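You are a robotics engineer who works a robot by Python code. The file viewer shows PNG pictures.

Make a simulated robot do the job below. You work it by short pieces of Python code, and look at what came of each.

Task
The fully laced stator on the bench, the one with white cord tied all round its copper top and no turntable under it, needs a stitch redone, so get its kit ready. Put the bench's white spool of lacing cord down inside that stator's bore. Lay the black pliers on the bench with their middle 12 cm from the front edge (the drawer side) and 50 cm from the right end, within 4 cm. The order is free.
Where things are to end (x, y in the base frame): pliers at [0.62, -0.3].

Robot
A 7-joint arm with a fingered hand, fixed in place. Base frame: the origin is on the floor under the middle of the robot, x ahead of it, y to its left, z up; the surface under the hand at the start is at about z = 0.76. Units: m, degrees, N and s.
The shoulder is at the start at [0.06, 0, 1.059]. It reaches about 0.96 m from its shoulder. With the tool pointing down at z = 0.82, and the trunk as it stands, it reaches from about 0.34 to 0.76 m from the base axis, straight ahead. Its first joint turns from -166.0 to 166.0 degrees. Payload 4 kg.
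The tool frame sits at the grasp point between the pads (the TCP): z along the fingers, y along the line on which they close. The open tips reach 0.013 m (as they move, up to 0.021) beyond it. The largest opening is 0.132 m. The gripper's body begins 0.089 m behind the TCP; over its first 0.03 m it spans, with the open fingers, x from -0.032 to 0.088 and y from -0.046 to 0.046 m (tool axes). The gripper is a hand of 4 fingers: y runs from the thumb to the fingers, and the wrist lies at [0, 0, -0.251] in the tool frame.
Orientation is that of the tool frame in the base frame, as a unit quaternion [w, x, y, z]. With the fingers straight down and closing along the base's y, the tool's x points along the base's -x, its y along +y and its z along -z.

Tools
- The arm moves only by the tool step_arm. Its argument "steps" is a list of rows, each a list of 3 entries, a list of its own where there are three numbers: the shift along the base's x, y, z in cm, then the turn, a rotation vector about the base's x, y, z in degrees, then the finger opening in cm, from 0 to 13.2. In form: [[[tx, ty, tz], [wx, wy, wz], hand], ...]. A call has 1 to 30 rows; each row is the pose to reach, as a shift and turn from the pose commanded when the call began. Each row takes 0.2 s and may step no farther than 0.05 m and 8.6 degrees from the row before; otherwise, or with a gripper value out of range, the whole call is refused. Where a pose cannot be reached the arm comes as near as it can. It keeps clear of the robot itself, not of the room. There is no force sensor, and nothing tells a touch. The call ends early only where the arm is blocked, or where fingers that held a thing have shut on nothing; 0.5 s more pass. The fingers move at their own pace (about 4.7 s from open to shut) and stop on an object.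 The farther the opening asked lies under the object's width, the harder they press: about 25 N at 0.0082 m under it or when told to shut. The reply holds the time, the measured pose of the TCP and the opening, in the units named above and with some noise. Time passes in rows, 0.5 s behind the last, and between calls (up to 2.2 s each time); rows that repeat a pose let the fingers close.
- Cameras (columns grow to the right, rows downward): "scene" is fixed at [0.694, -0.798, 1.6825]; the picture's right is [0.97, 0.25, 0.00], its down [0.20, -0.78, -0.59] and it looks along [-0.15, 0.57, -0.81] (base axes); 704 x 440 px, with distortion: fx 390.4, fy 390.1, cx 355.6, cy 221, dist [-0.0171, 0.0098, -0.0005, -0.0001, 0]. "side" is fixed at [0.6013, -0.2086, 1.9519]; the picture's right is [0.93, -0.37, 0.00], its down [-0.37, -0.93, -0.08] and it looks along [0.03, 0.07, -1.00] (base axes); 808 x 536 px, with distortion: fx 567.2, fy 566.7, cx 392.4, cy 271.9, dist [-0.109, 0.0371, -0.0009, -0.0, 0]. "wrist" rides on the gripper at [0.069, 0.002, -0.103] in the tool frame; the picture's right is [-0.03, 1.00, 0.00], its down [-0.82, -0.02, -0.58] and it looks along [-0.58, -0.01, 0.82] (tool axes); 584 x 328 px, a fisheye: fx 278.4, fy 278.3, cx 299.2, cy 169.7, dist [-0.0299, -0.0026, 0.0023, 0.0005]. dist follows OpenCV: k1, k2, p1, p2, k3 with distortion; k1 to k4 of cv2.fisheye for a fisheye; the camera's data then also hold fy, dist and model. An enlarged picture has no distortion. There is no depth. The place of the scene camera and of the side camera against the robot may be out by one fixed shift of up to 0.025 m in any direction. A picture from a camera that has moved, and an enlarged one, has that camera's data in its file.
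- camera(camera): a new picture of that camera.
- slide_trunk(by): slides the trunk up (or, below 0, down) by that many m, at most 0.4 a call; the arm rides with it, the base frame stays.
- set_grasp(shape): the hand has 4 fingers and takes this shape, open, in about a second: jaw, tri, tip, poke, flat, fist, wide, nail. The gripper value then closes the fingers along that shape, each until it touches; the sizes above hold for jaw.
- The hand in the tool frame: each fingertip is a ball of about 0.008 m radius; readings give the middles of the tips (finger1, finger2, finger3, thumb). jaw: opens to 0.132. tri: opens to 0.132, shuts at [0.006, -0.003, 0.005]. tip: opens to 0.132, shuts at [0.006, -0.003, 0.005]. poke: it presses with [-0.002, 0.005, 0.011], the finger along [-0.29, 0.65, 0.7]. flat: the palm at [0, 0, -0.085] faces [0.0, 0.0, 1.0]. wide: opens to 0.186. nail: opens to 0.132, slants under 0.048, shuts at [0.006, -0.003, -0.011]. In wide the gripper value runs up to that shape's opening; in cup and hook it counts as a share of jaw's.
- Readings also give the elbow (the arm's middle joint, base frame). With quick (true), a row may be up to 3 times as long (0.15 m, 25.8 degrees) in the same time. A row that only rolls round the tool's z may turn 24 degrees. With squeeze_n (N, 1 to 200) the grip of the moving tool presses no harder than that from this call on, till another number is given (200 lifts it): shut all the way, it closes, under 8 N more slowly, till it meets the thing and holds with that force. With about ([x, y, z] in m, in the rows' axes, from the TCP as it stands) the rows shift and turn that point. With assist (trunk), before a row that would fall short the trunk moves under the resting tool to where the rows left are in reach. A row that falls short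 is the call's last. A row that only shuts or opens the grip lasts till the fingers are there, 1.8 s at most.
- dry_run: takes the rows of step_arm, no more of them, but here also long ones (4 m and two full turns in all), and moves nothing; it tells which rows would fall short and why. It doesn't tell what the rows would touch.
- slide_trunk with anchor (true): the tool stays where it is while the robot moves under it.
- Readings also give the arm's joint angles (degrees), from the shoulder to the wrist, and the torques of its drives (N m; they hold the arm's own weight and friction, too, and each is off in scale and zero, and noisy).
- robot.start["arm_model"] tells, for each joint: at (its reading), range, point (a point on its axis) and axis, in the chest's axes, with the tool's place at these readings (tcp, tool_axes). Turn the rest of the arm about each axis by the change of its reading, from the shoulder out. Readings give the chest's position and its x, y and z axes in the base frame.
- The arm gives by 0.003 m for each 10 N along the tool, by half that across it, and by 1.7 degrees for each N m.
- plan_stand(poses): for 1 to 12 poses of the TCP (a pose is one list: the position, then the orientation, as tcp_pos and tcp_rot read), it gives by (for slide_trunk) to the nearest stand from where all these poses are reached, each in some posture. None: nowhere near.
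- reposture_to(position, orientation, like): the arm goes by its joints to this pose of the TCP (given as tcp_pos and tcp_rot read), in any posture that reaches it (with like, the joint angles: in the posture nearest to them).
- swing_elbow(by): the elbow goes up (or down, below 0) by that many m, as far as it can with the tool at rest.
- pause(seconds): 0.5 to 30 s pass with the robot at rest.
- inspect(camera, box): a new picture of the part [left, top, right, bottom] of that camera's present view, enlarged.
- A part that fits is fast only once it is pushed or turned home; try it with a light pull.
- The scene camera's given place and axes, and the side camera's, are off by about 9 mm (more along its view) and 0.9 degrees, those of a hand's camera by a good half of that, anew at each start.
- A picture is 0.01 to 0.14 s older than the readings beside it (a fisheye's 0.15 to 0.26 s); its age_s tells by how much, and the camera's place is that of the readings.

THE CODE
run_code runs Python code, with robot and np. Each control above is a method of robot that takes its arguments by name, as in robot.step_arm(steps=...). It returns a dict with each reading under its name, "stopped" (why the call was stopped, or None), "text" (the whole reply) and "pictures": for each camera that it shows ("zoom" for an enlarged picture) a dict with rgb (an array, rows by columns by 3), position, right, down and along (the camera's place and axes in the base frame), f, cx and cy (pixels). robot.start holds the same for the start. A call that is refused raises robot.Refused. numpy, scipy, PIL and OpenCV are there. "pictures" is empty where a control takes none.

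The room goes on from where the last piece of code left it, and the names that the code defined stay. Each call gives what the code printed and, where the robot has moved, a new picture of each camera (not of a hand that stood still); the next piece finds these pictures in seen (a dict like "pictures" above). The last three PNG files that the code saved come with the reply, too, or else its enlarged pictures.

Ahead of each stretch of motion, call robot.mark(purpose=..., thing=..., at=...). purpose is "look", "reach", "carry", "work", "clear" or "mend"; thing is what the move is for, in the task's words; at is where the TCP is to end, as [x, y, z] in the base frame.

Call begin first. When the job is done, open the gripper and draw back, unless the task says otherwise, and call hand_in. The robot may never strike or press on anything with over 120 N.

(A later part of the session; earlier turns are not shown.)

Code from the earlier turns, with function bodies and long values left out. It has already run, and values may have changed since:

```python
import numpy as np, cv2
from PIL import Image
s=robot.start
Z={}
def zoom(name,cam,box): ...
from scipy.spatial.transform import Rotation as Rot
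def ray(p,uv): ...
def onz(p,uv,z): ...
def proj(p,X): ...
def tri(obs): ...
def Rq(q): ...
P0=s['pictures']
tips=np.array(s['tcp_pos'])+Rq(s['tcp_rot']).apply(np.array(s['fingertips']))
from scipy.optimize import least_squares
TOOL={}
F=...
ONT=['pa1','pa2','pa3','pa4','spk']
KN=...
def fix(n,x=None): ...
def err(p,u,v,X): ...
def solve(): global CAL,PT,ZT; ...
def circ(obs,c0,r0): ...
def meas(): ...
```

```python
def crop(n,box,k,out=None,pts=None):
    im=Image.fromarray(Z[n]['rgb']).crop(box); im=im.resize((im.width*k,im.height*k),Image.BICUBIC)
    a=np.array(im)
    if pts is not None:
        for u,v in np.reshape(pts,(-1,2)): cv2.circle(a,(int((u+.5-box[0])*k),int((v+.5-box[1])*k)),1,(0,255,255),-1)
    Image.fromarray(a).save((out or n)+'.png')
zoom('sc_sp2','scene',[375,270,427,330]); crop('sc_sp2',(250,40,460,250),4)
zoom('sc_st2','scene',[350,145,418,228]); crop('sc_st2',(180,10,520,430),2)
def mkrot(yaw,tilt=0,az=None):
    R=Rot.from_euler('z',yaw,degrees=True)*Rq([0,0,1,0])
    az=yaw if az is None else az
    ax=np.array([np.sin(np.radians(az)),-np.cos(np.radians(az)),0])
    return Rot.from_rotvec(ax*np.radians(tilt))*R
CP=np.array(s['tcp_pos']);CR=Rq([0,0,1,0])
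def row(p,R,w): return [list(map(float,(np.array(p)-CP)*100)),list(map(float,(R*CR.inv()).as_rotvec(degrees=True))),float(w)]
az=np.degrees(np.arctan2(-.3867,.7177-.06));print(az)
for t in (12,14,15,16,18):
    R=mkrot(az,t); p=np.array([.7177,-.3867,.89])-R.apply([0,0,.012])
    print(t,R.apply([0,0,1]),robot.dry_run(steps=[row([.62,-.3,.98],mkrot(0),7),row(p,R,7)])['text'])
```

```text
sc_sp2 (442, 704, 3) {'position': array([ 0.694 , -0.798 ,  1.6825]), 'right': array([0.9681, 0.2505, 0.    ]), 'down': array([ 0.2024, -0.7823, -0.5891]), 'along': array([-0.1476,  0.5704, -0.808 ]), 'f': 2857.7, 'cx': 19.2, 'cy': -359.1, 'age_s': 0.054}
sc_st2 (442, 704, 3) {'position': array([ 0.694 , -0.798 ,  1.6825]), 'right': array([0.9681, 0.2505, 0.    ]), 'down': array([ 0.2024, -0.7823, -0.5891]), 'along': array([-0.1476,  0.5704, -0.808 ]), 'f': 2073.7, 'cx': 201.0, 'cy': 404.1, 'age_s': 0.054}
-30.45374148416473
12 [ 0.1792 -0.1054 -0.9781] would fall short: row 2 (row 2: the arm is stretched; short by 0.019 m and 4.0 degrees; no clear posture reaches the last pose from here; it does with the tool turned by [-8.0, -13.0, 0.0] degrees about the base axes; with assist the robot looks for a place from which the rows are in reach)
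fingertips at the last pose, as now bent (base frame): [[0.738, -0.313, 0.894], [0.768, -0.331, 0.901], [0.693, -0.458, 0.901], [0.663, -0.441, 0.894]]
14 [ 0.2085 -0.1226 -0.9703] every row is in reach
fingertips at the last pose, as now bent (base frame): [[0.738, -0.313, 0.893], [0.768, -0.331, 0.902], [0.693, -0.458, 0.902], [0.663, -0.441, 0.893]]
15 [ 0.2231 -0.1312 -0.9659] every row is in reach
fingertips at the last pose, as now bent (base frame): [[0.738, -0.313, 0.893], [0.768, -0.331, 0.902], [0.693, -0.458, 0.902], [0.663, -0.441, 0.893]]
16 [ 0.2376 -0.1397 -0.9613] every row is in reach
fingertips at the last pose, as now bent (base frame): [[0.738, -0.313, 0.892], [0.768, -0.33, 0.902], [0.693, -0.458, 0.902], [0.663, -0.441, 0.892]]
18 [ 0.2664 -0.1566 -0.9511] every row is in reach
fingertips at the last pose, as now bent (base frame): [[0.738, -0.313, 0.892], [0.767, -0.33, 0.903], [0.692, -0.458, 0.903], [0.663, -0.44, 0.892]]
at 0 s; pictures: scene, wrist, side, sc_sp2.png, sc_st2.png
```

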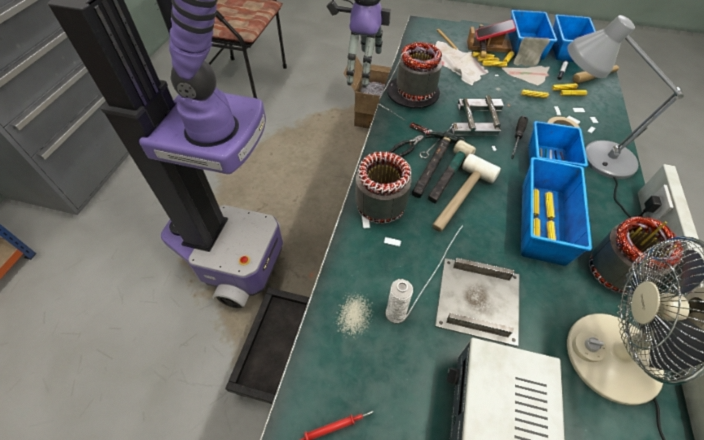

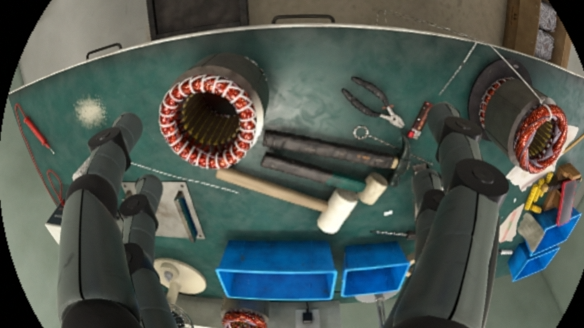

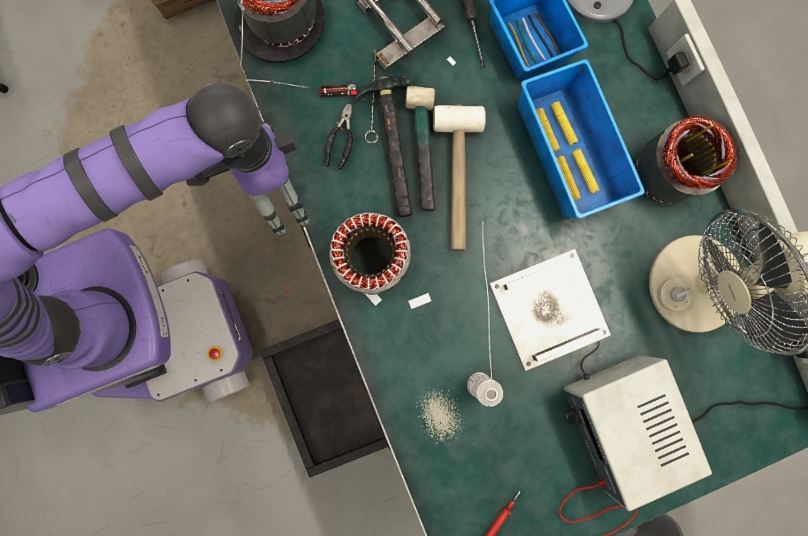

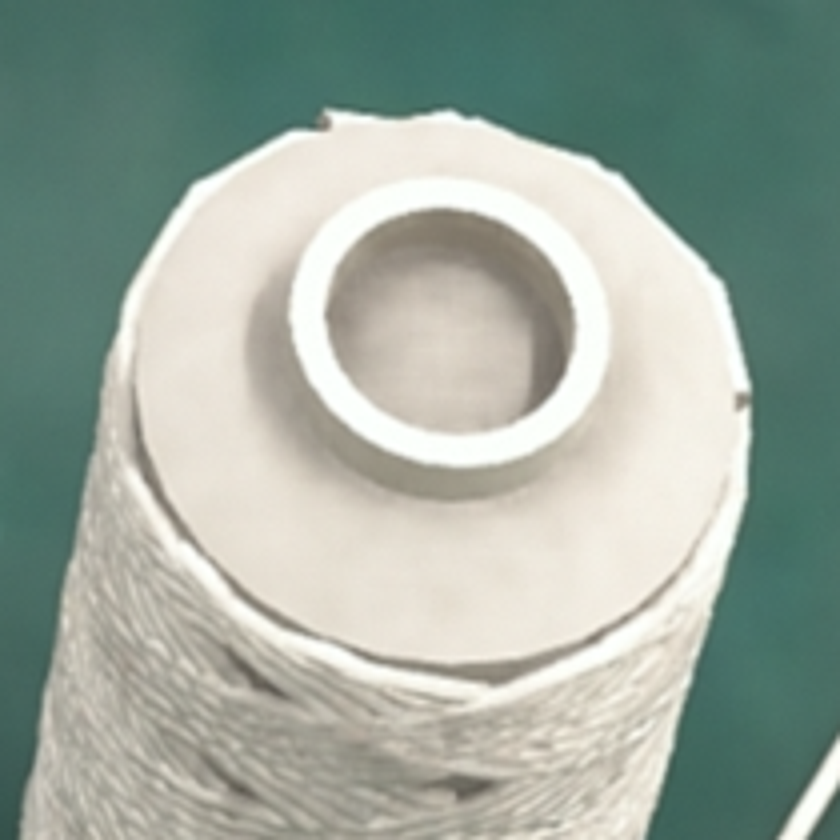

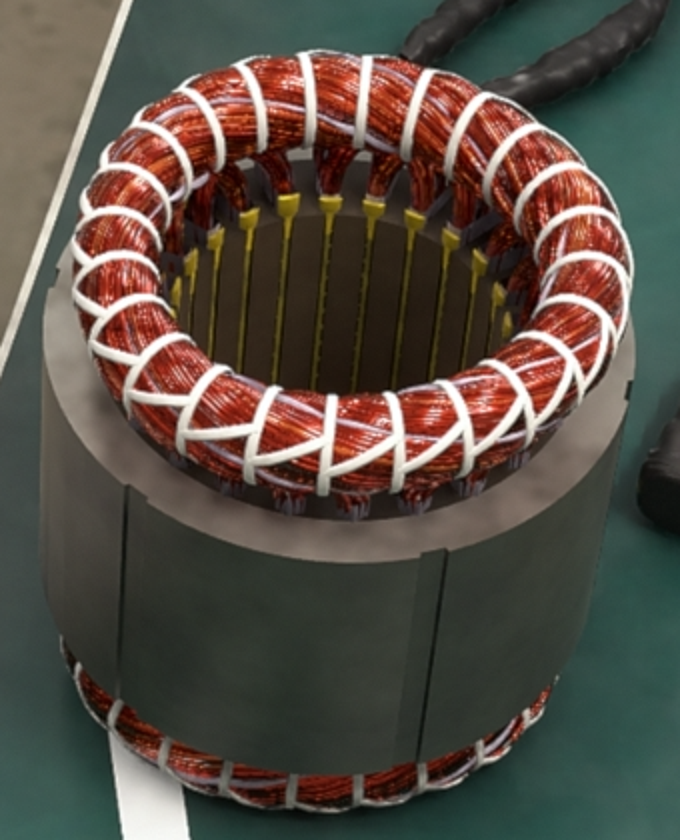

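```python
from scipy.spatial.transform import Slerp
from scipy.special import comb
CW=13.2;LAST=s
def bez(P,t):
    P=np.array(P,float);n=len(P)-1
    return sum(comb(n,i)*(1-t)**(n-i)*t**i*P[i] for i in range(n+1))
def ease(t,a=.25):
    v=1/(1-a)
    return v*t*t/(2*a) if t<a else (1-v*(1-t)**2/(2*a) if t>1-a else v*(t-a/2))
def sm(t,a,b):
    t=np.clip((t-a)/(b-a),0,1);return t*t*(3-2*t)
def plan(ctrl,R,w,n,rw=(0,1),ww=(0,.7)):
    P=[CP]+list(ctrl);ts=np.linspace(0,1,400);Q=np.array([bez(P,t) for t in ts])
    L=np.r_[0,np.cumsum(np.linalg.norm(np.diff(Q,axis=0),axis=1))]+ts*1e-9
    sl=Slerp([0,1],Rot.concatenate([CR,R]));out=[]
    for i in range(1,n+1):
        e=ease(i/n);t=np.interp(e*L[-1],L,ts)
        out.append((bez(P,t),sl(float(np.clip((e-rw[0])/(rw[1]-rw[0]),0,1))),CW+(w-CW)*float(np.clip((i/n-ww[0])/(ww[1]-ww[0]),0,1))))
    return out
def go(path,**kw):
    global CP,CR,CW,LAST
    r=robot.step_arm(steps=[row(*q) for q in path],**kw)
    CP,CR,CW=np.array(path[-1][0]),path[-1][1],path[-1][2];LAST=r
    print(r['text']);print('stopped',r['stopped'],'cmd',CP,'err',np.array(r['tcp_pos'])-CP,(Rq(r['tcp_rot'])*CR.inv()).as_rotvec(degrees=True))
    return r
def dry(path): 
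    t=robot.dry_run(steps=[row(*q) for q in path])['text'];print(t);return t.startswith('every')
G=np.array([.636,.197,.84])
path=plan([[.61,.17,1.06],[.636,.197,.95],G],mkrot(55),7.0,16,rw=(0,.9))
if dry(path):
    robot.mark(purpose='reach',thing='black pliers',at=[.636,.197,.785])
    go(path)
```

```text
every row is in reach
fingertips at the last pose, as now bent (base frame): [[0.564, 0.225, 0.836], [0.585, 0.254, 0.836], [0.706, 0.169, 0.836], [0.686, 0.14, 0.836]]
time_s: 3.7
tcp_pos: [0.635, 0.1969, 0.8393]
tcp_rot: [0.002, -0.463, 0.886, 0.0]
width: 0.0697
shape: jaw
fingertips: [[0.0172, 0.0422, 0.0052], [-0.0185, 0.0423, 0.0052], [-0.0178, -0.0413, 0.0055], [0.0176, -0.0438, 0.0057]]
joint angles: [-11.7, 53.3, 12.8, 73.0, -12.5, 54.8, -118.4]
joint torques: [-0.19, -20.97, 1.38, -6.05, 0.0, -0.09, 0.06]
elbow: [0.3705, 0.0714, 1.2502]
joints allow a turn about the tool's z of: [330.0, -70.0]
trunk travel left (down, up): [-0.504, 0.086]
chest position: [0.0, 0.0004, 1.0595]
chest axes: [[1.0, 0.0, -0.0002], [0.0, 1.0, -0.0001], [0.0002, 0.0001, 1.0]]
stopped None cmd [0.636 0.197 0.84 ] err [-0.001  -0.0001 -0.0007] [ 0.1059 -0.2034  0.1807]
at 4 s; pictures: scene, wrist, side
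```

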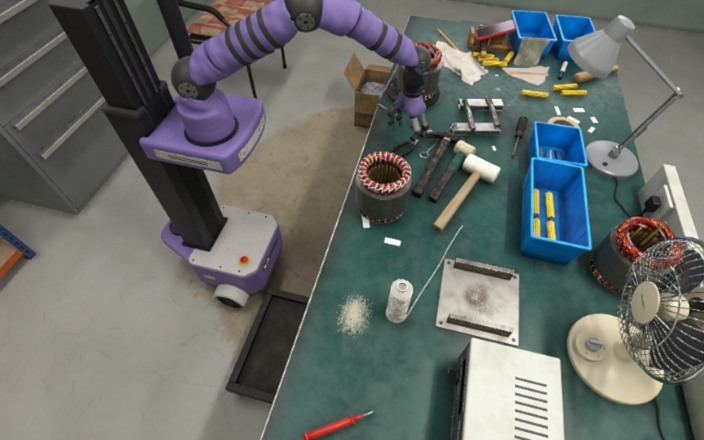

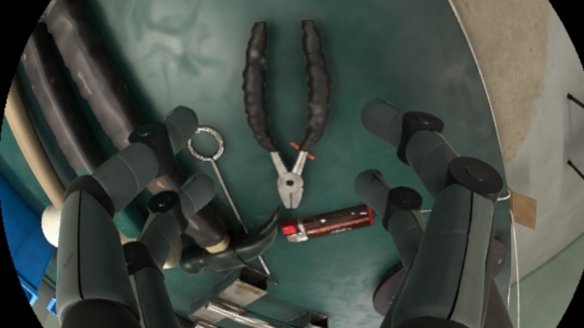

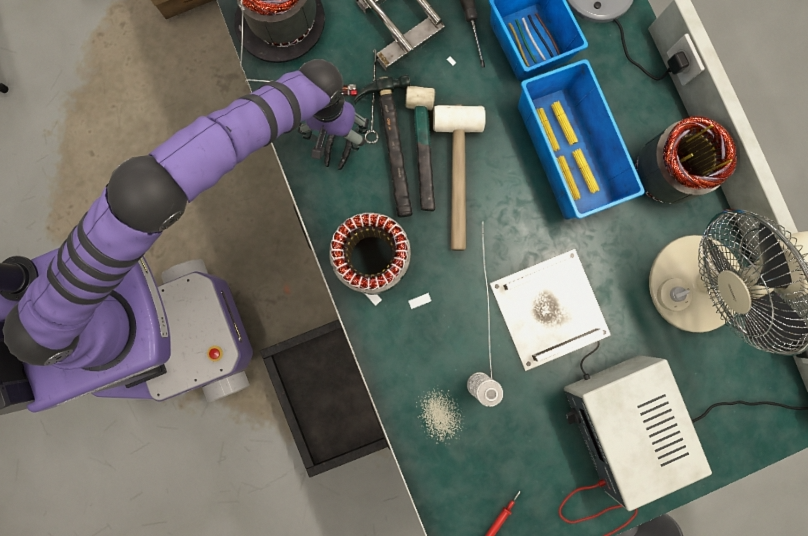

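```python
def wz(name,box):
    r=robot.inspect(camera='wrist',box=box);p=r['pictures']['zoom'];Z[name]=p
    TOOL[name]=(np.array(LAST['tcp_pos']),Rq(LAST['tcp_rot']));Image.fromarray(p['rgb']).save(name+'.png')
    print(name,{a:b for a,b in p.items() if a!='rgb'})
def tipsnow(): return np.array(LAST['tcp_pos'])+Rq(LAST['tcp_rot']).apply(np.array(LAST['fingertips']))
wz('w_1a',[175,90,395,250]);wz('w_1b',[220,10,350,140])
zoom('sc_h1','scene',[375,85,455,160])
T1=tipsnow();print(T1,proj(fix('sc_h1'),T1),proj(fix('w_1a'),T1))
for k in('pivot','ring'):print(k,proj(fix('w_1a'),PT[k]))
for k in('h1','h2'):print(k,proj(fix('w_1b'),PT[k]))
```

```text
w_1a {'position': array([0.5953, 0.1417, 0.9427]), 'right': array([-0.8045,  0.594 , -0.0005]), 'down': array([0.4836, 0.6555, 0.58  ]), 'along': array([ 0.3448,  0.4663, -0.8146]), 'f': 671.0, 'cx': 334.3, 'cy': 290.8, 'age_s': 0.182}
w_1b {'position': array([0.5953, 0.1417, 0.9427]), 'right': array([-0.8045,  0.594 , -0.0005]), 'down': array([0.4836, 0.6555, 0.58  ]), 'along': array([ 0.3448,  0.4663, -0.8146]), 'f': 1021.2, 'cx': 355.7, 'cy': 693.3, 'age_s': 0.182}
sc_h1 (442, 704, 3) {'position': array([ 0.694 , -0.798 ,  1.6825]), 'right': array([0.9681, 0.2505, 0.    ]), 'down': array([ 0.2024, -0.7823, -0.5891]), 'along': array([-0.1476,  0.5704, -0.808 ]), 'f': 2287.4, 'cx': 3.2, 'cy': 799.3, 'age_s': 0.097}
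[[0.5906 0.2069 0.834 ]
 [0.6109 0.2363 0.8341]
 [0.6791 0.1879 0.8339]
 [0.6609 0.1575 0.8336]] [[224.3833 262.6968]
 [269.6964 235.1222]
 [376.8597 312.9834]
 [334.9467 344.6224]] [[554.0258 156.1467]
 [525.1994 322.8215]
 [107.8002 328.4897]
 [ 48.0634 165.331 ]]
pivot [321.8755 324.2794]
ring [102.0355 224.8406]
h1 [407.6643  64.2651]
h2 [211.3231  73.7889]
at 4 s; pictures: w_1a.png, w_1b.png, sc_h1.png
```

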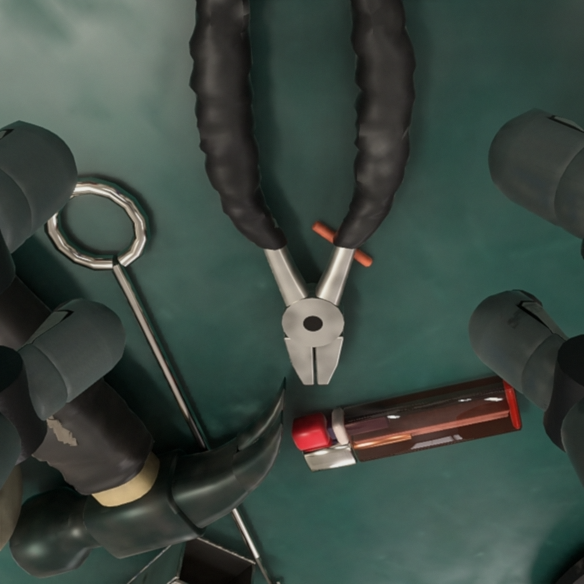

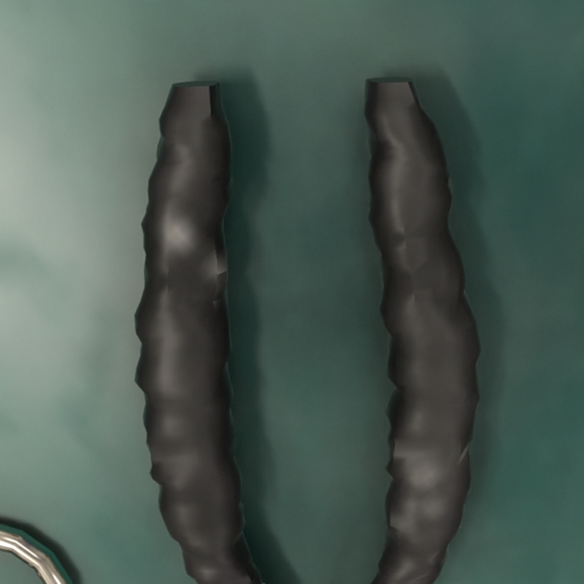

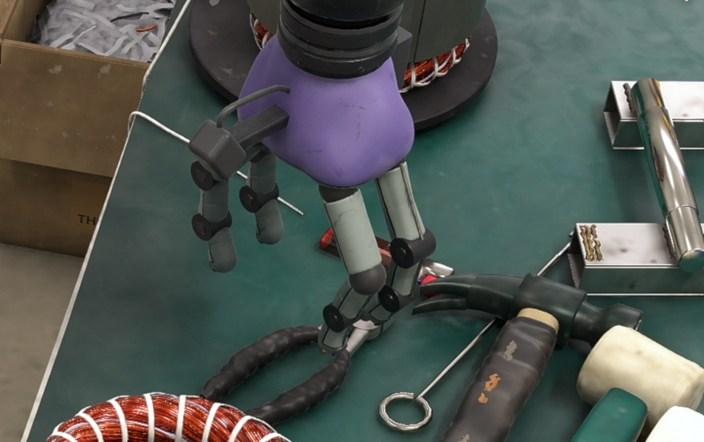

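```python
F['pivot'].append(('w_1a',313,324));F['ring'].append(('w_1a',96.5,224));F['h1'].append(('w_1b',390,82));F['h2'].append(('w_1b',195,85))
F['sl1']=[('side_pl',318,234),('w_pl',293,323),('w_1a',315,225)]
F['sl2']=[('side_pl',346,272),('w_pl',244,334),('w_1a',371,264),('sc_pl',253,235)]
F['jaw']=[('side_pl',377,146),('w_pl',336,409),('w_1a',316,384),('sc_pl',336,175)]
KN+=[('sc_h1',222,259,T1[0],.002),('sc_h1',269,231,T1[1],.002),('sc_h1',332,341,T1[3],.003),('w_1a',533,158,T1[0],.001),('w_1a',506,325,T1[1],.001),('w_1a',90,334,T1[2],.001),('w_1a',32,167,T1[3],.001)]
solve();meas()
Z['w_1']=seen['wrist'];TOOL['w_1']=TOOL['w_1a']
def ontool(n,uv,x):
    p=fix(n);t,R=TOOL[n];o=R.inv().apply(p['position']-t);d=R.inv().apply(ray(p,uv))
    return o+d*((x-o[0])/d[:,:1])
print(ontool('w_1',[(475,176),(422,121),(148,132)],.027),ontool('w_1',[(405,196),(164,200),(140,254)],-.009))
```

```text
cost 662.1457711426293 cal [[-0.0016  0.0068 -0.0015]
 [-0.0005  0.002  -0.0054]
 [ 0.0036 -0.0014  0.0006]
 [ 0.0046 -0.0128 -0.0047]
 [-0.0025  0.0081  0.0047]
 [ 0.0021 -0.0012 -0.0042]
 [ 0.0061  0.0158 -0.0027]] ZT 0.767071330452206 0.0022354405210949064
pivot [0.6712 0.2478 0.7771] [0.0009 0.0012 0.0018] [np.float64(0.6), np.float64(0.7), np.float64(0.1), np.float64(0.6)]
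ring [0.7046 0.1863 0.7682] [0.0009 0.0009 0.0017] [np.float64(0.9), np.float64(1.0), np.float64(0.3), np.float64(0.7)]
needle [0.6198 0.3422 0.7667] [0.0009 0.0017 0.0023] [np.float64(1.0), np.float64(0.6), np.float64(0.9)]
h1 [0.5944 0.1617 0.7699] [0.0007 0.0007 0.0028] [np.float64(0.4), np.float64(0.7), np.float64(0.2)]
h2 [0.617  0.1459 0.7699] [0.0008 0.0007 0.0025] [np.float64(0.2), np.float64(0.1), np.float64(0.1)]
sptop [ 0.7176 -0.3833  0.9153] [0.0023 0.0022 0.0027] [np.float64(0.1), np.float64(0.1)]
b1 [ 0.8276 -0.3819  0.7754] [0.0027 0.0022 0.0029] [np.float64(0.2), np.float64(0.2), np.float64(0.6)]
b2 [ 0.828  -0.2088  0.7745] [0.0022 0.0016 0.0026] [np.float64(0.2), np.float64(0.1), np.float64(0.1)]
b3 [ 1.0014 -0.2089  0.7753] [0.0029 0.0019 0.003 ] [np.float64(0.3), np.float64(0.8), np.float64(0.5)]
b4 [ 1.0015 -0.3822  0.7746] [0.0034 0.0025 0.0038] [np.float64(0.2), np.float64(0.3)]
cord [ 0.8548 -0.0712  0.7686] [0.002  0.0014 0.0025] [np.float64(0.3), np.float64(0.1), np.float64(0.2)]
pa1 [ 0.5798 -0.1515  0.7674] [0.0015 0.0015 0.0023] [np.float64(0.3), np.float64(0.4)]
pa2 [ 0.596  -0.1455  0.7674] [0.0015 0.0014 0.0023] [np.float64(0.1), np.float64(0.1)]
pa3 [ 0.6467 -0.1682  0.7673] [0.0016 0.0015 0.0023] [np.float64(0.1), np.float64(0.1)]
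pa4 [0.9299 0.2821 0.7673] [0.002  0.002  0.0023] [np.float64(0.4), np.float64(0.8), np.float64(0.3)]
sd [0.9887 0.242  0.77  ] [0.0023 0.0021 0.0028] [np.float64(0.2), np.float64(0.3), np.float64(0.3)]
probe [ 0.7121 -0.6169  0.7784] [0.0032 0.0033 0.0034] [np.float64(0.4), np.float64(0.3), np.float64(1.0)]
spk [ 0.6052 -0.5872  0.7675] [0.0029 0.0032 0.0023] [np.float64(0.2), np.float64(0.2)]
estop [ 0.0725 -0.0917  0.2797] [0.0056 0.0038 0.0115] [np.float64(2.3), np.float64(1.6), np.float64(3.4)]
sl1 [0.6547 0.2422 0.7521] [0.0011 0.0015 0.0031] [np.float64(9.8), np.float64(8.9), np.float64(11.6)]
sl2 [0.6506 0.2328 0.7667] [0.0008 0.0012 0.002 ] [np.float64(8.5), np.float64(8.1), np.float64(11.9), np.float64(4.3)]
jaw [0.6867 0.2698 0.7756] [0.0009 0.0013 0.0018] [np.float64(0.5), np.float64(0.9), np.float64(1.0), np.float64(1.1)]
[np.float64(0.5), np.float64(0.5), np.float64(1.1), np.float64(0.8), np.float64(0.5), np.float64(0.9), np.float64(2.8), np.float64(2.8), np.float64(3.3), np.float64(1.2), np.float64(1.5), np.float64(0.6), np.float64(0.5)]
spool shoulder (array([ 0.7176, -0.3834,  0.9032,  0.0238]), np.float64(0.0010459404707403065))
spool tube (array([ 0.7176, -0.3834,  0.9153,  0.0119]), np.float64(0.00022912845236064232))
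spool base (array([ 0.7176, -0.3836,  0.7692,  0.0254]), np.float64(0.00024749677927213276))
stator core top outer (array([ 0.6093, -0.0584,  0.8872,  0.0761]), np.float64(0.0012610954872294827))
stator bore (array([ 0.6091, -0.0583,  0.8908,  0.0422]), np.float64(0.0015180781645325325))
stator copper outer (array([ 0.6101, -0.0592,  0.9185,  0.0702]), np.float64(0.0018151520090821799))
pliers [[0.6871 0.2697 0.7751]
 [0.6717 0.2489 0.7751]
 [0.5941 0.1602 0.7751]
 [0.6167 0.1444 0.7751]
 [0.6018 0.1945 0.7751]
 [0.6178 0.2172 0.7751]
 [0.6351 0.2308 0.7751]
 [0.668  0.2019 0.7751]
 [0.6588 0.1812 0.7751]
 [0.6419 0.1613 0.7751]
 [0.5936 0.1735 0.7751]]
sleeve [[0.6483 0.2444 0.7691]
 [0.6536 0.2236 0.7691]]
ring [[0.692  0.1914 0.7691]
 [0.6988 0.2665 0.7691]
 [0.7237 0.1424 0.7691]]
powder [[ 0.6189 -0.4096  0.7671]
 [ 0.5814 -0.3945  0.7671]
 [ 0.6597 -0.426   0.7671]
 [ 0.6373 -0.3647  0.7671]]
[[ 0.027   0.054  -0.0495]
 [ 0.027   0.0504 -0.0175]
 [ 0.027  -0.0456 -0.0202]] [[-0.009   0.0518 -0.015 ]
 [-0.009  -0.0527 -0.0155]
 [-0.009  -0.0517 -0.0463]]
at 4 s; pictures: none, as the robot has not moved
```

```python
F['sl1']=[('side_pl',318,234),('w_pl',293,323),('w_1a',371,264)]
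F['sl2']=[('side_pl',346,272),('w_pl',244,334),('w_1a',315,225),('sc_pl',253,235)]
solve();meas()
print(ontool('w_1',[(475,176),(422,121),(148,132)],.027),ontool('w_1',[(405,196),(164,200),(140,254)],-.009))
t,R=TOOL['w_1a']
Q=onz(fix('w_1a'),[(196,10),(191,50),(196,110),(207,165),(232,220),(404,10),(414,60),(412,120),(400,180),(375,228),(313,324)],ZT+.007)
print(R.inv().apply(Q-t))
```

```text
cost 12.13252303273207 cal [[ 0.0001  0.0082  0.0013]
 [ 0.0007  0.0052 -0.0059]
 [ 0.0027 -0.0049  0.0004]
 [ 0.0032 -0.012  -0.0064]
 [-0.0027  0.0087  0.0036]
 [ 0.0017  0.001  -0.0022]
 [ 0.0081  0.0097  0.005 ]] ZT 0.7622432288614193 0.0022567015182775804
pivot [0.6727 0.2501 0.7729] [0.0009 0.0012 0.0019] [np.float64(0.4), np.float64(0.3), np.float64(0.2), np.float64(0.2)]
ring [0.7065 0.1873 0.7643] [0.001  0.0009 0.0017] [np.float64(0.4), np.float64(0.2), np.float64(0.2), np.float64(0.3)]
needle [0.6209 0.346  0.7615] [0.0009 0.0017 0.0024] [np.float64(0.1), np.float64(0.2), np.float64(0.2)]
h1 [0.594  0.1621 0.7696] [0.0007 0.0007 0.0028] [np.float64(0.1), np.float64(0.4), np.float64(0.2)]
h2 [0.6168 0.1461 0.7691] [0.0008 0.0007 0.0025] [np.float64(0.2), np.float64(0.3), np.float64(0.1)]
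sptop [ 0.719  -0.389   0.9129] [0.0023 0.0022 0.0027] [np.float64(0.0), np.float64(0.1)]
b1 [ 0.8302 -0.3876  0.7699] [0.0027 0.0023 0.0029] [np.float64(0.1), np.float64(0.2), np.float64(0.4)]
b2 [ 0.8309 -0.2123  0.7691] [0.0022 0.0016 0.0027] [np.float64(0.1), np.float64(0.1), np.float64(0.1)]
b3 [ 1.0064 -0.2126  0.7695] [0.0029 0.002  0.003 ] [np.float64(0.1), np.float64(0.5), np.float64(0.4)]
b4 [ 1.0064 -0.3881  0.7688] [0.0034 0.0026 0.0039] [np.float64(0.0), np.float64(0.0)]
cord [ 0.8581 -0.073   0.7631] [0.002  0.0014 0.0026] [np.float64(0.5), np.float64(0.2), np.float64(0.2)]
pa1 [ 0.5794 -0.1542  0.7626] [0.0015 0.0015 0.0023] [np.float64(0.1), np.float64(0.2)]
pa2 [ 0.5959 -0.1481  0.7626] [0.0015 0.0014 0.0023] [np.float64(0.2), np.float64(0.2)]
pa3 [ 0.6471 -0.1711  0.7625] [0.0016 0.0015 0.0023] [np.float64(0.1), np.float64(0.2)]
pa4 [0.9344 0.2842 0.7624] [0.002  0.002  0.0023] [np.float64(0.4), np.float64(1.3), np.float64(0.2)]
sd [0.994  0.2438 0.7646] [0.0023 0.0021 0.0028] [np.float64(0.6), np.float64(0.3), np.float64(0.5)]
probe [ 0.7129 -0.6255  0.7735] [0.0032 0.0034 0.0035] [np.float64(0.3), np.float64(0.3), np.float64(0.4)]
spk [ 0.6046 -0.5954  0.7627] [0.003  0.0033 0.0024] [np.float64(0.3), np.float64(0.3)]
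estop [ 0.0635 -0.0924  0.2668] [0.0057 0.0039 0.0117] [np.float64(1.6), np.float64(1.1), np.float64(2.9)]
sl1 [0.6489 0.2478 0.7631] [0.001  0.0015 0.0029] [np.float64(0.4), np.float64(0.3), np.float64(0.2)]
sl2 [0.6541 0.2263 0.7634] [0.0008 0.0011 0.002 ] [np.float64(0.2), np.float64(0.4), np.float64(0.2), np.float64(0.1)]
jaw [0.6884 0.2722 0.7718] [0.0009 0.0013 0.0018] [np.float64(0.3), np.float64(0.6), np.float64(0.2), np.float64(0.0)]
[np.float64(1.3), np.float64(0.8), np.float64(0.9), np.float64(1.0), np.float64(0.3), np.float64(0.5), np.float64(0.7), np.float64(0.7), np.float64(0.7), np.float64(0.4), np.float64(0.8), np.float64(0.8), np.float64(0.4)]
spool shoulder (array([ 0.7189, -0.3891,  0.9006,  0.0241]), np.float64(0.001121712007452185))
spool tube (array([ 0.719 , -0.3892,  0.9129,  0.012 ]), np.float64(0.00017625873529266908))
spool base (array([ 0.7187, -0.3893,  0.7645,  0.0257]), np.float64(0.00022011056984024696))
stator core top outer (array([ 0.6099, -0.0598,  0.8839,  0.0771]), np.float64(0.0013478754432858647))
stator bore (array([ 0.6096, -0.0597,  0.8873,  0.0428]), np.float64(0.0016353826170254493))
stator copper outer (array([ 0.6107, -0.0605,  0.9154,  0.0711]), np.float64(0.0015892875656306482))
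pliers [[0.6883 0.2726 0.7702]
 [0.6727 0.2515 0.7702]
 [0.5939 0.1618 0.7702]
 [0.6169 0.1456 0.7702]
 [0.6018 0.1965 0.7702]
 [0.618  0.2195 0.7702]
 [0.6355 0.2333 0.7702]
 [0.6688 0.2039 0.7702]
 [0.6595 0.183  0.7702]
 [0.6424 0.1628 0.7702]
 [0.5934 0.1752 0.7702]]
sleeve [[0.6489 0.247  0.7642]
 [0.6542 0.2259 0.7642]]
ring [[0.6932 0.1932 0.7642]
 [0.7001 0.2693 0.7642]
 [0.7252 0.1435 0.7642]]
powder [[ 0.6187 -0.4156  0.7622]
 [ 0.5807 -0.4004  0.7622]
 [ 0.66   -0.4322  0.7622]
 [ 0.6374 -0.3701  0.7622]]
[[ 0.027   0.0543 -0.0507]
 [ 0.027   0.0508 -0.0186]
 [ 0.027  -0.0452 -0.0209]] [[-0.009   0.0522 -0.0159]
 [-0.009  -0.0524 -0.0162]
 [-0.009  -0.0514 -0.0471]]
[[ 0.0282 -0.0246  0.07  ]
 [ 0.0189 -0.0272  0.07  ]
 [ 0.0037 -0.0282  0.0701]
 [-0.0119 -0.0274  0.0702]
 [-0.0292 -0.0225  0.0702]
 [ 0.0269  0.0252  0.0699]
 [ 0.0151  0.0281  0.07  ]
 [-0.0005  0.0282  0.07  ]
 [-0.0177  0.0256  0.0701]
 [-0.0329  0.0188  0.0701]
 [-0.068  -0.0008  0.0703]]
at 4 s; pictures: none, as the robot has not moved
```

```python
G=np.array([.638,.2003,.776])
robot.mark(purpose='reach',thing='black pliers',at=list(G))
path=plan([G],mkrot(55),7.0,6)+[(G,mkrot(55),4.0)]
go(path,squeeze_n=20)
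```

```text
time_s: 6.2
tcp_pos: [0.6371, 0.2008, 0.7755]
tcp_rot: [0.002, -0.463, 0.886, 0.0]
width: 0.0488
shape: jaw
fingertips: [[0.0182, 0.0332, 0.0055], [-0.0177, 0.029, 0.0049], [-0.0188, -0.0302, 0.005], [0.0189, -0.0326, 0.0049]]
joint angles: [-13.3, 59.6, 10.7, 71.9, -12.1, 49.4, -118.5]
joint torques: [-0.01, -22.22, 0.99, -6.59, -0.05, 0.06, 0.09]
elbow: [0.3894, 0.0854, 1.2141]
joints allow a turn about the tool's z of: [330.0, -70.0]
trunk travel left (down, up): [-0.504, 0.086]
chest position: [0.0007, -0.0007, 1.0577]
chest axes: [[1.0, 0.0, -0.0003], [0.0, 1.0, -0.0001], [0.0003, 0.0001, 1.0]]
stopped None cmd [0.638  0.2003 0.776 ] err [-0.0009  0.0005 -0.0005] [ 0.1059 -0.2034  0.1807]
at 6 s; pictures: scene, wrist, side
```

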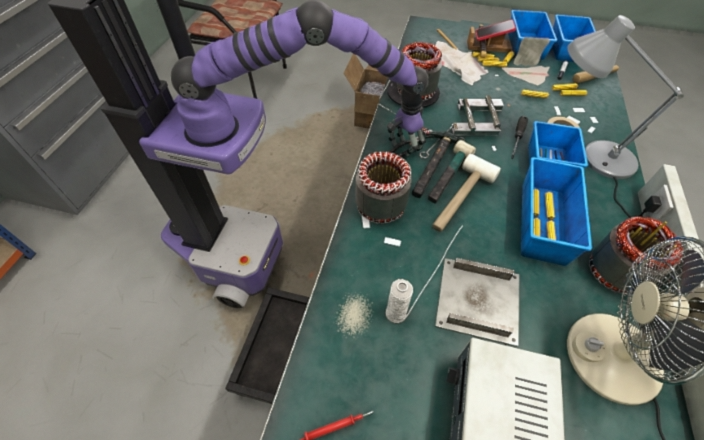

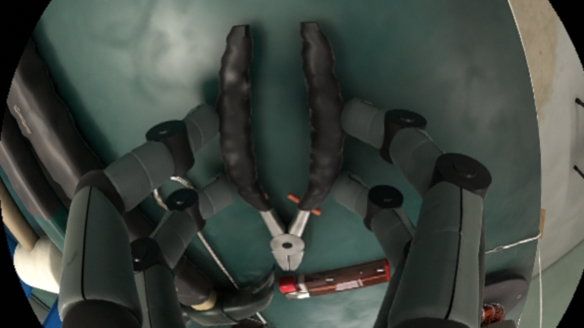

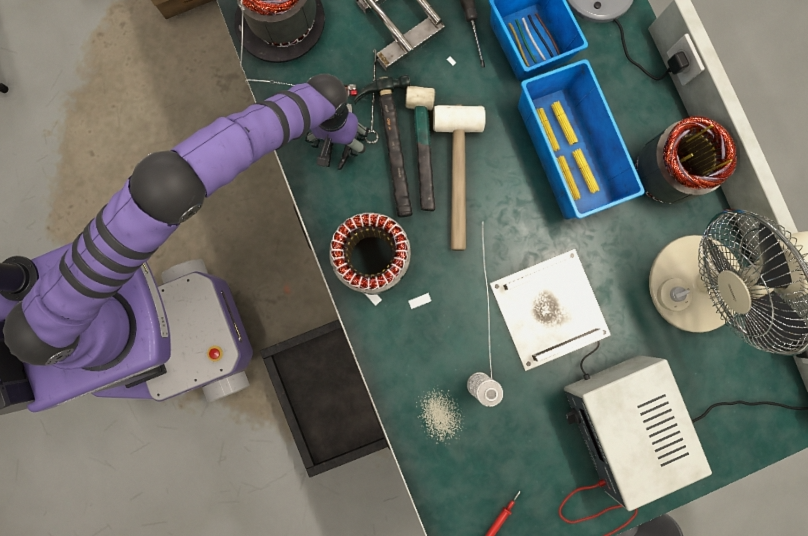

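```python
Z['w_2']=seen['wrist'];TOOL['w_2']=(np.array(LAST['tcp_pos']),Rq(LAST['tcp_rot']))
wz('w_2r',[330,80,500,250]);wz('w_2l',[60,90,250,280])
robot.mark(purpose='carry',thing='black pliers',at=[.602,-.3,.776])
go(plan([[.636,.198,.85]],mkrot(55),4.0,5))
```

```text
w_2r {'position': array([0.5968, 0.1448, 0.8787]), 'right': array([-0.8059,  0.592 ,  0.0003]), 'down': array([0.4825, 0.6564, 0.58  ]), 'along': array([ 0.3431,  0.4676, -0.8147]), 'f': 695.3, 'cx': -77.4, 'cy': 308.8, 'age_s': 0.165}
w_2l {'position': array([0.5968, 0.1448, 0.8787]), 'right': array([-0.8059,  0.592 ,  0.0003]), 'down': array([0.4825, 0.6564, 0.58  ]), 'along': array([ 0.3431,  0.4676, -0.8147]), 'f': 504.8, 'cx': 674.1, 'cy': 243.2, 'age_s': 0.165}
time_s: 7.7
tcp_pos: [0.6351, 0.1977, 0.8503]
tcp_rot: [0.002, -0.463, 0.886, 0.001]
width: 0.0488
shape: jaw
fingertips: [[0.0182, 0.0332, 0.0055], [-0.0181, 0.0297, 0.0048], [-0.0188, -0.0302, 0.005], [0.0189, -0.0326, 0.0049]]
joint angles: [-12.2, 52.3, 12.2, 72.6, -11.5, 56.0, -118.9]
joint torques: [-0.47, -21.89, 1.81, -6.96, -0.01, 0.03, 0.01]
elbow: [0.367, 0.076, 1.2573]
joints allow a turn about the tool's z of: [330.0, -70.0]
trunk travel left (down, up): [-0.504, 0.086]
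chest position: [0.0008, -0.0006, 1.0577]
chest axes: [[1.0, 0.0, -0.0004], [0.0, 1.0, -0.0002], [0.0004, 0.0002, 1.0]]
stopped None cmd [0.636 0.198 0.85 ] err [-0.0009 -0.0003  0.0003] [ 0.2075 -0.1504  0.1807]
at 8 s; pictures: scene, wrist, side, w_2r.png, w_2l.png
```

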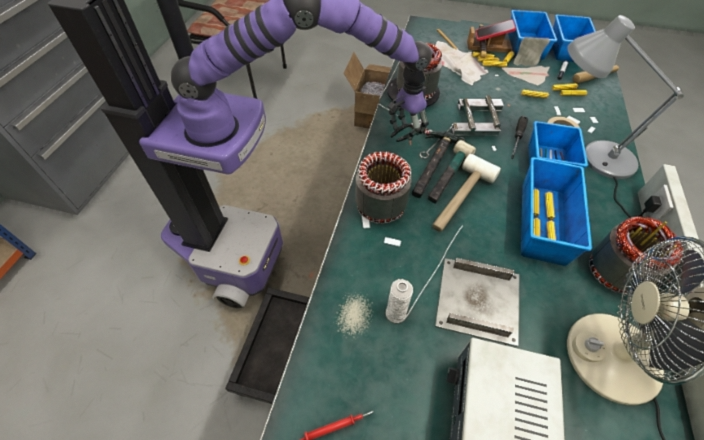

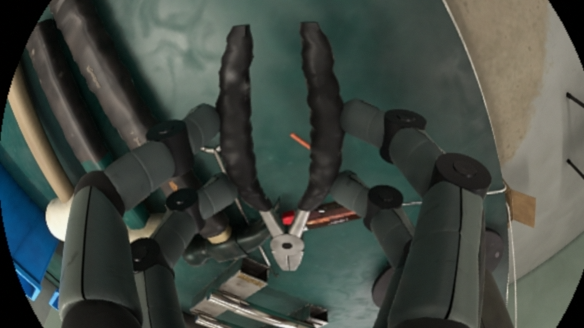

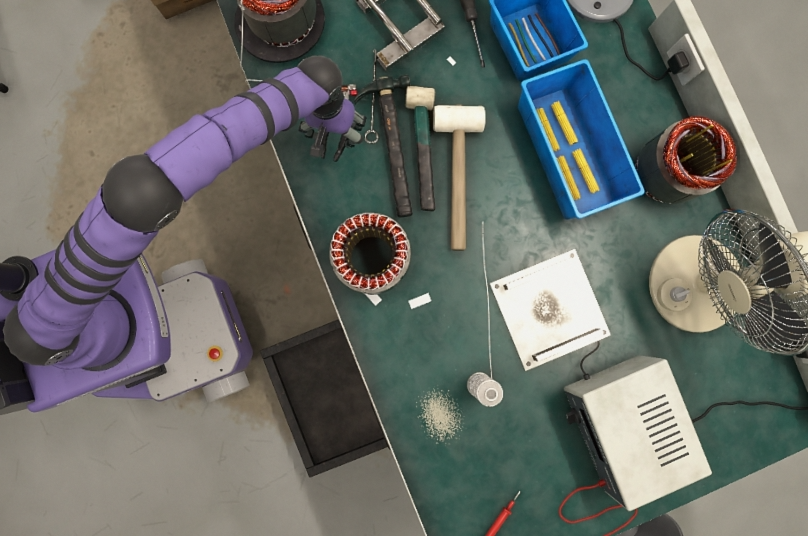

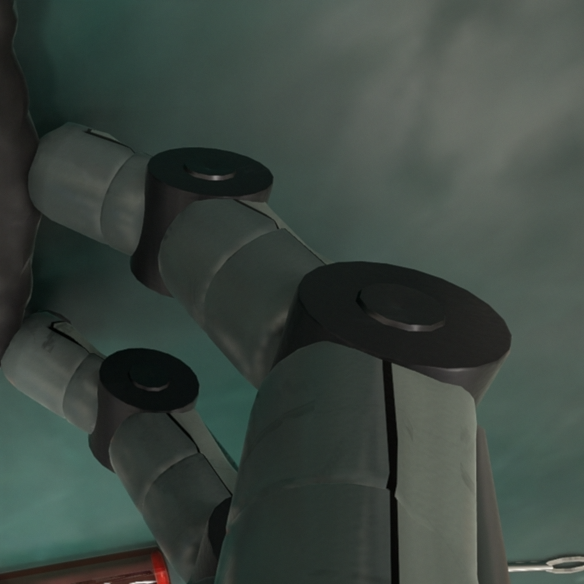

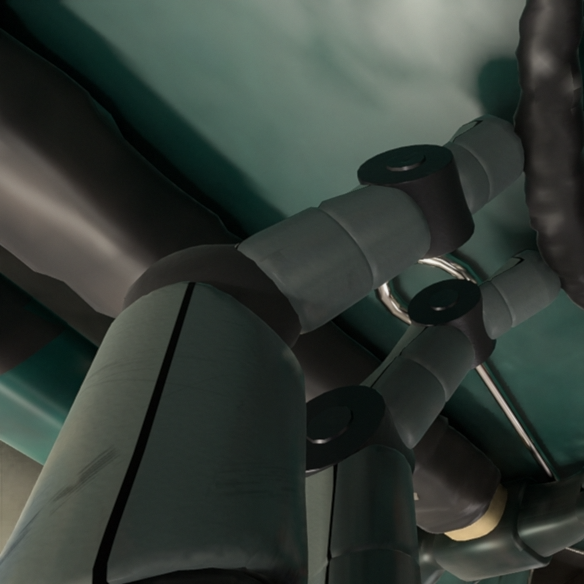

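```python
G=np.array([.603,-.3,.7762])
path=plan([[.63,.195,1.03],[.62,.05,1.04],[.605,-.31,1.07],[.603,-.3,.97],G],mkrot(0),4.0,26,rw=(.08,.8))
ST=np.array([.61,-.06])
for p,R,w in path: print(p,round(np.linalg.norm(p[:2]-ST)-.077,3),round(p[2]-.015-.93,3))
ok=all(np.linalg.norm(p[:2]-ST)-.077>.11 or p[2]-.015-.93>.025 for p,R,w in path)
print(ok)
if ok and dry(path): go(path)
```

```text
[0.6359 0.1979 0.853 ] 0.182 -0.092
[0.6356 0.1975 0.862 ] 0.182 -0.083
[0.635  0.1961 0.8769] 0.18 -0.068
[0.6341 0.1921 0.8976] 0.176 -0.047
[0.6327 0.1828 0.9229] 0.167 -0.022
[0.6308 0.1647 0.9503] 0.149 0.005
[0.6284 0.136  0.9754] 0.12 0.03
[0.6259 0.1017 0.9939] 0.086 0.049
[0.6236 0.065  1.0069] 0.049 0.062
[0.6213 0.027  1.0157] 0.011 0.071
[ 0.6191 -0.0116  1.0212] -0.028 0.076
[ 0.6169 -0.0505  1.0237] -0.065 0.079
[ 0.6148 -0.0895  1.0234] -0.047 0.078
[ 0.6127 -0.1283  1.0199] -0.009 0.075
[ 0.6107 -0.1666  1.0126] 0.03 0.068
[ 0.6088 -0.2036  1.0004] 0.067 0.055
[ 0.6069 -0.2378  0.9817] 0.101 0.037
[ 0.6053 -0.266   0.955 ] 0.129 0.01
[ 0.6042 -0.2851  0.921 ] 0.148 -0.024
[ 0.6035 -0.2949  0.8841] 0.158 -0.061
[ 0.6032 -0.2987  0.8513] 0.162 -0.094
[ 0.6031 -0.2998  0.8243] 0.163 -0.121
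[ 0.603  -0.3     0.8032] 0.163 -0.142
[ 0.603  -0.3     0.7882] 0.163 -0.157
[ 0.603  -0.3     0.7792] 0.163 -0.166
[ 0.603  -0.3     0.7762] 0.163 -0.169
True
every row is in reach
fingertips at the last pose, as now bent (base frame): [[0.584, -0.267, 0.772], [0.62, -0.27, 0.773], [0.62, -0.33, 0.772], [0.583, -0.332, 0.772]]
time_s: 11.6
tcp_pos: [0.605, -0.2606, 0.9605]
tcp_rot: [-0.002, -0.038, 0.999, 0.001]
width: 0.0395
shape: jaw
fingertips: [[0.0175, 0.0266, 0.0053], [-0.0176, 0.0268, 0.0058], [-0.0178, -0.0265, 0.0047], [0.0179, -0.0287, 0.0047]]
joint angles: [25.6, 43.9, 0.2, 67.8, -0.1, 68.5, -119.8]
joint torques: [-0.26, -20.25, 0.08, -6.65, -0.09, -0.08, 0.06]
elbow: [0.3164, -0.1215, 1.302]
joints allow a turn about the tool's z of: [320.0, -70.0]
trunk travel left (down, up): [-0.504, 0.086]
chest position: [0.0005, 0.0004, 1.0585]
chest axes: [[1.0, 0.0, 0.0], [0.0, 1.0, -0.0004], [0.0, 0.0004, 1.0]]
stopped in row 18: the held thing left the tool; the commanded pose is now the measured one
stopped stopped in row 18: the held thing left the tool; the commanded pose is now the measured one cmd [ 0.603  -0.3     0.7762] err [0.002  0.0394 0.1843] [0.1147 0.2293 4.3567]
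at 12 s; pictures: scene, wrist, side
```

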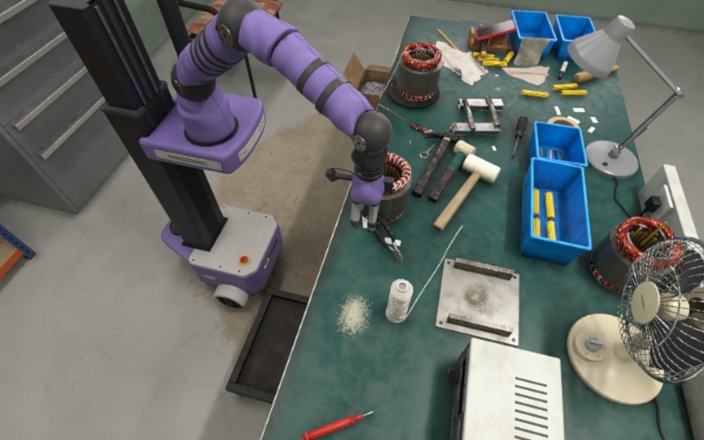

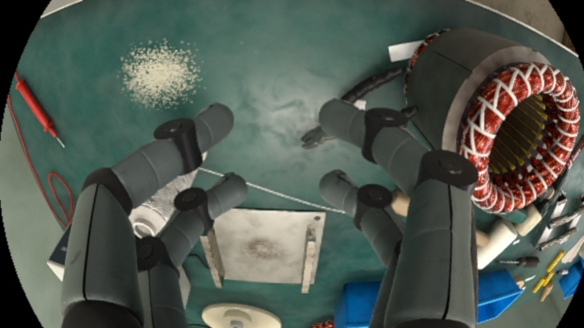

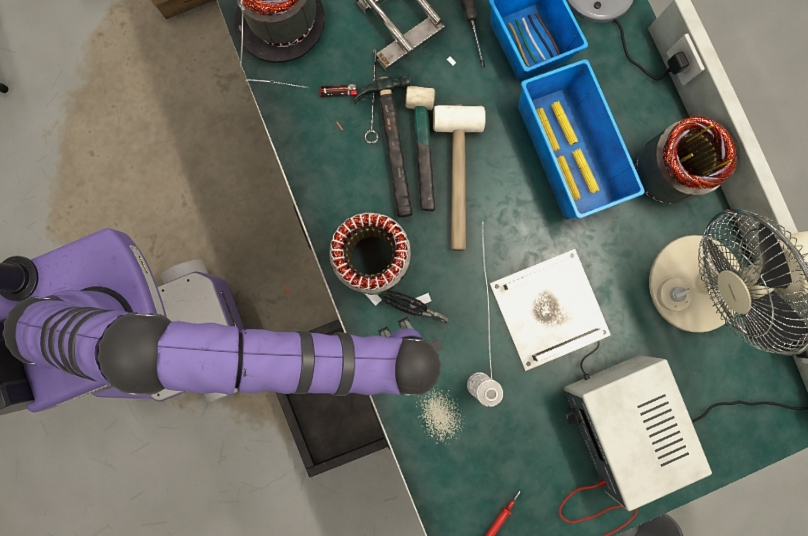

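```python
CP=np.array(LAST['tcp_pos']);CR=Rq(LAST['tcp_rot'])
zoom('side_d','side',[350,255,470,345]);zoom('sc_d','scene',[350,200,430,275]);wz('w_d',[285,30,445,190])
```

```text
side_d (539, 808, 3) {'position': array([ 0.6013, -0.2086,  1.9519]), 'right': array([ 0.9298, -0.3682,  0.    ]), 'down': array([-0.367 , -0.9268, -0.0797]), 'along': array([ 0.0293,  0.0741, -0.9968]), 'f': 3377.6, 'cx': 298.3, 'cy': 100.7, 'age_s': 0.117}
sc_d (442, 704, 3) {'position': array([ 0.694 , -0.798 ,  1.6825]), 'right': array([0.9681, 0.2505, 0.    ]), 'down': array([ 0.2024, -0.7823, -0.5891]), 'along': array([-0.1476,  0.5704, -0.808 ]), 'f': 2294.9, 'cx': 149.6, 'cy': 123.4, 'age_s': 0.112}
w_d {'position': array([ 0.5372, -0.2631,  1.0632]), 'right': array([-0.0505,  0.9988,  0.0002]), 'down': array([0.817 , 0.0412, 0.5752]), 'along': array([ 0.5745,  0.0291, -0.818 ]), 'f': 819.8, 'cx': 46.1, 'cy': 516.2, 'age_s': 0.164}
at 12 s; pictures: side_d.png, sc_d.png, w_d.png
```

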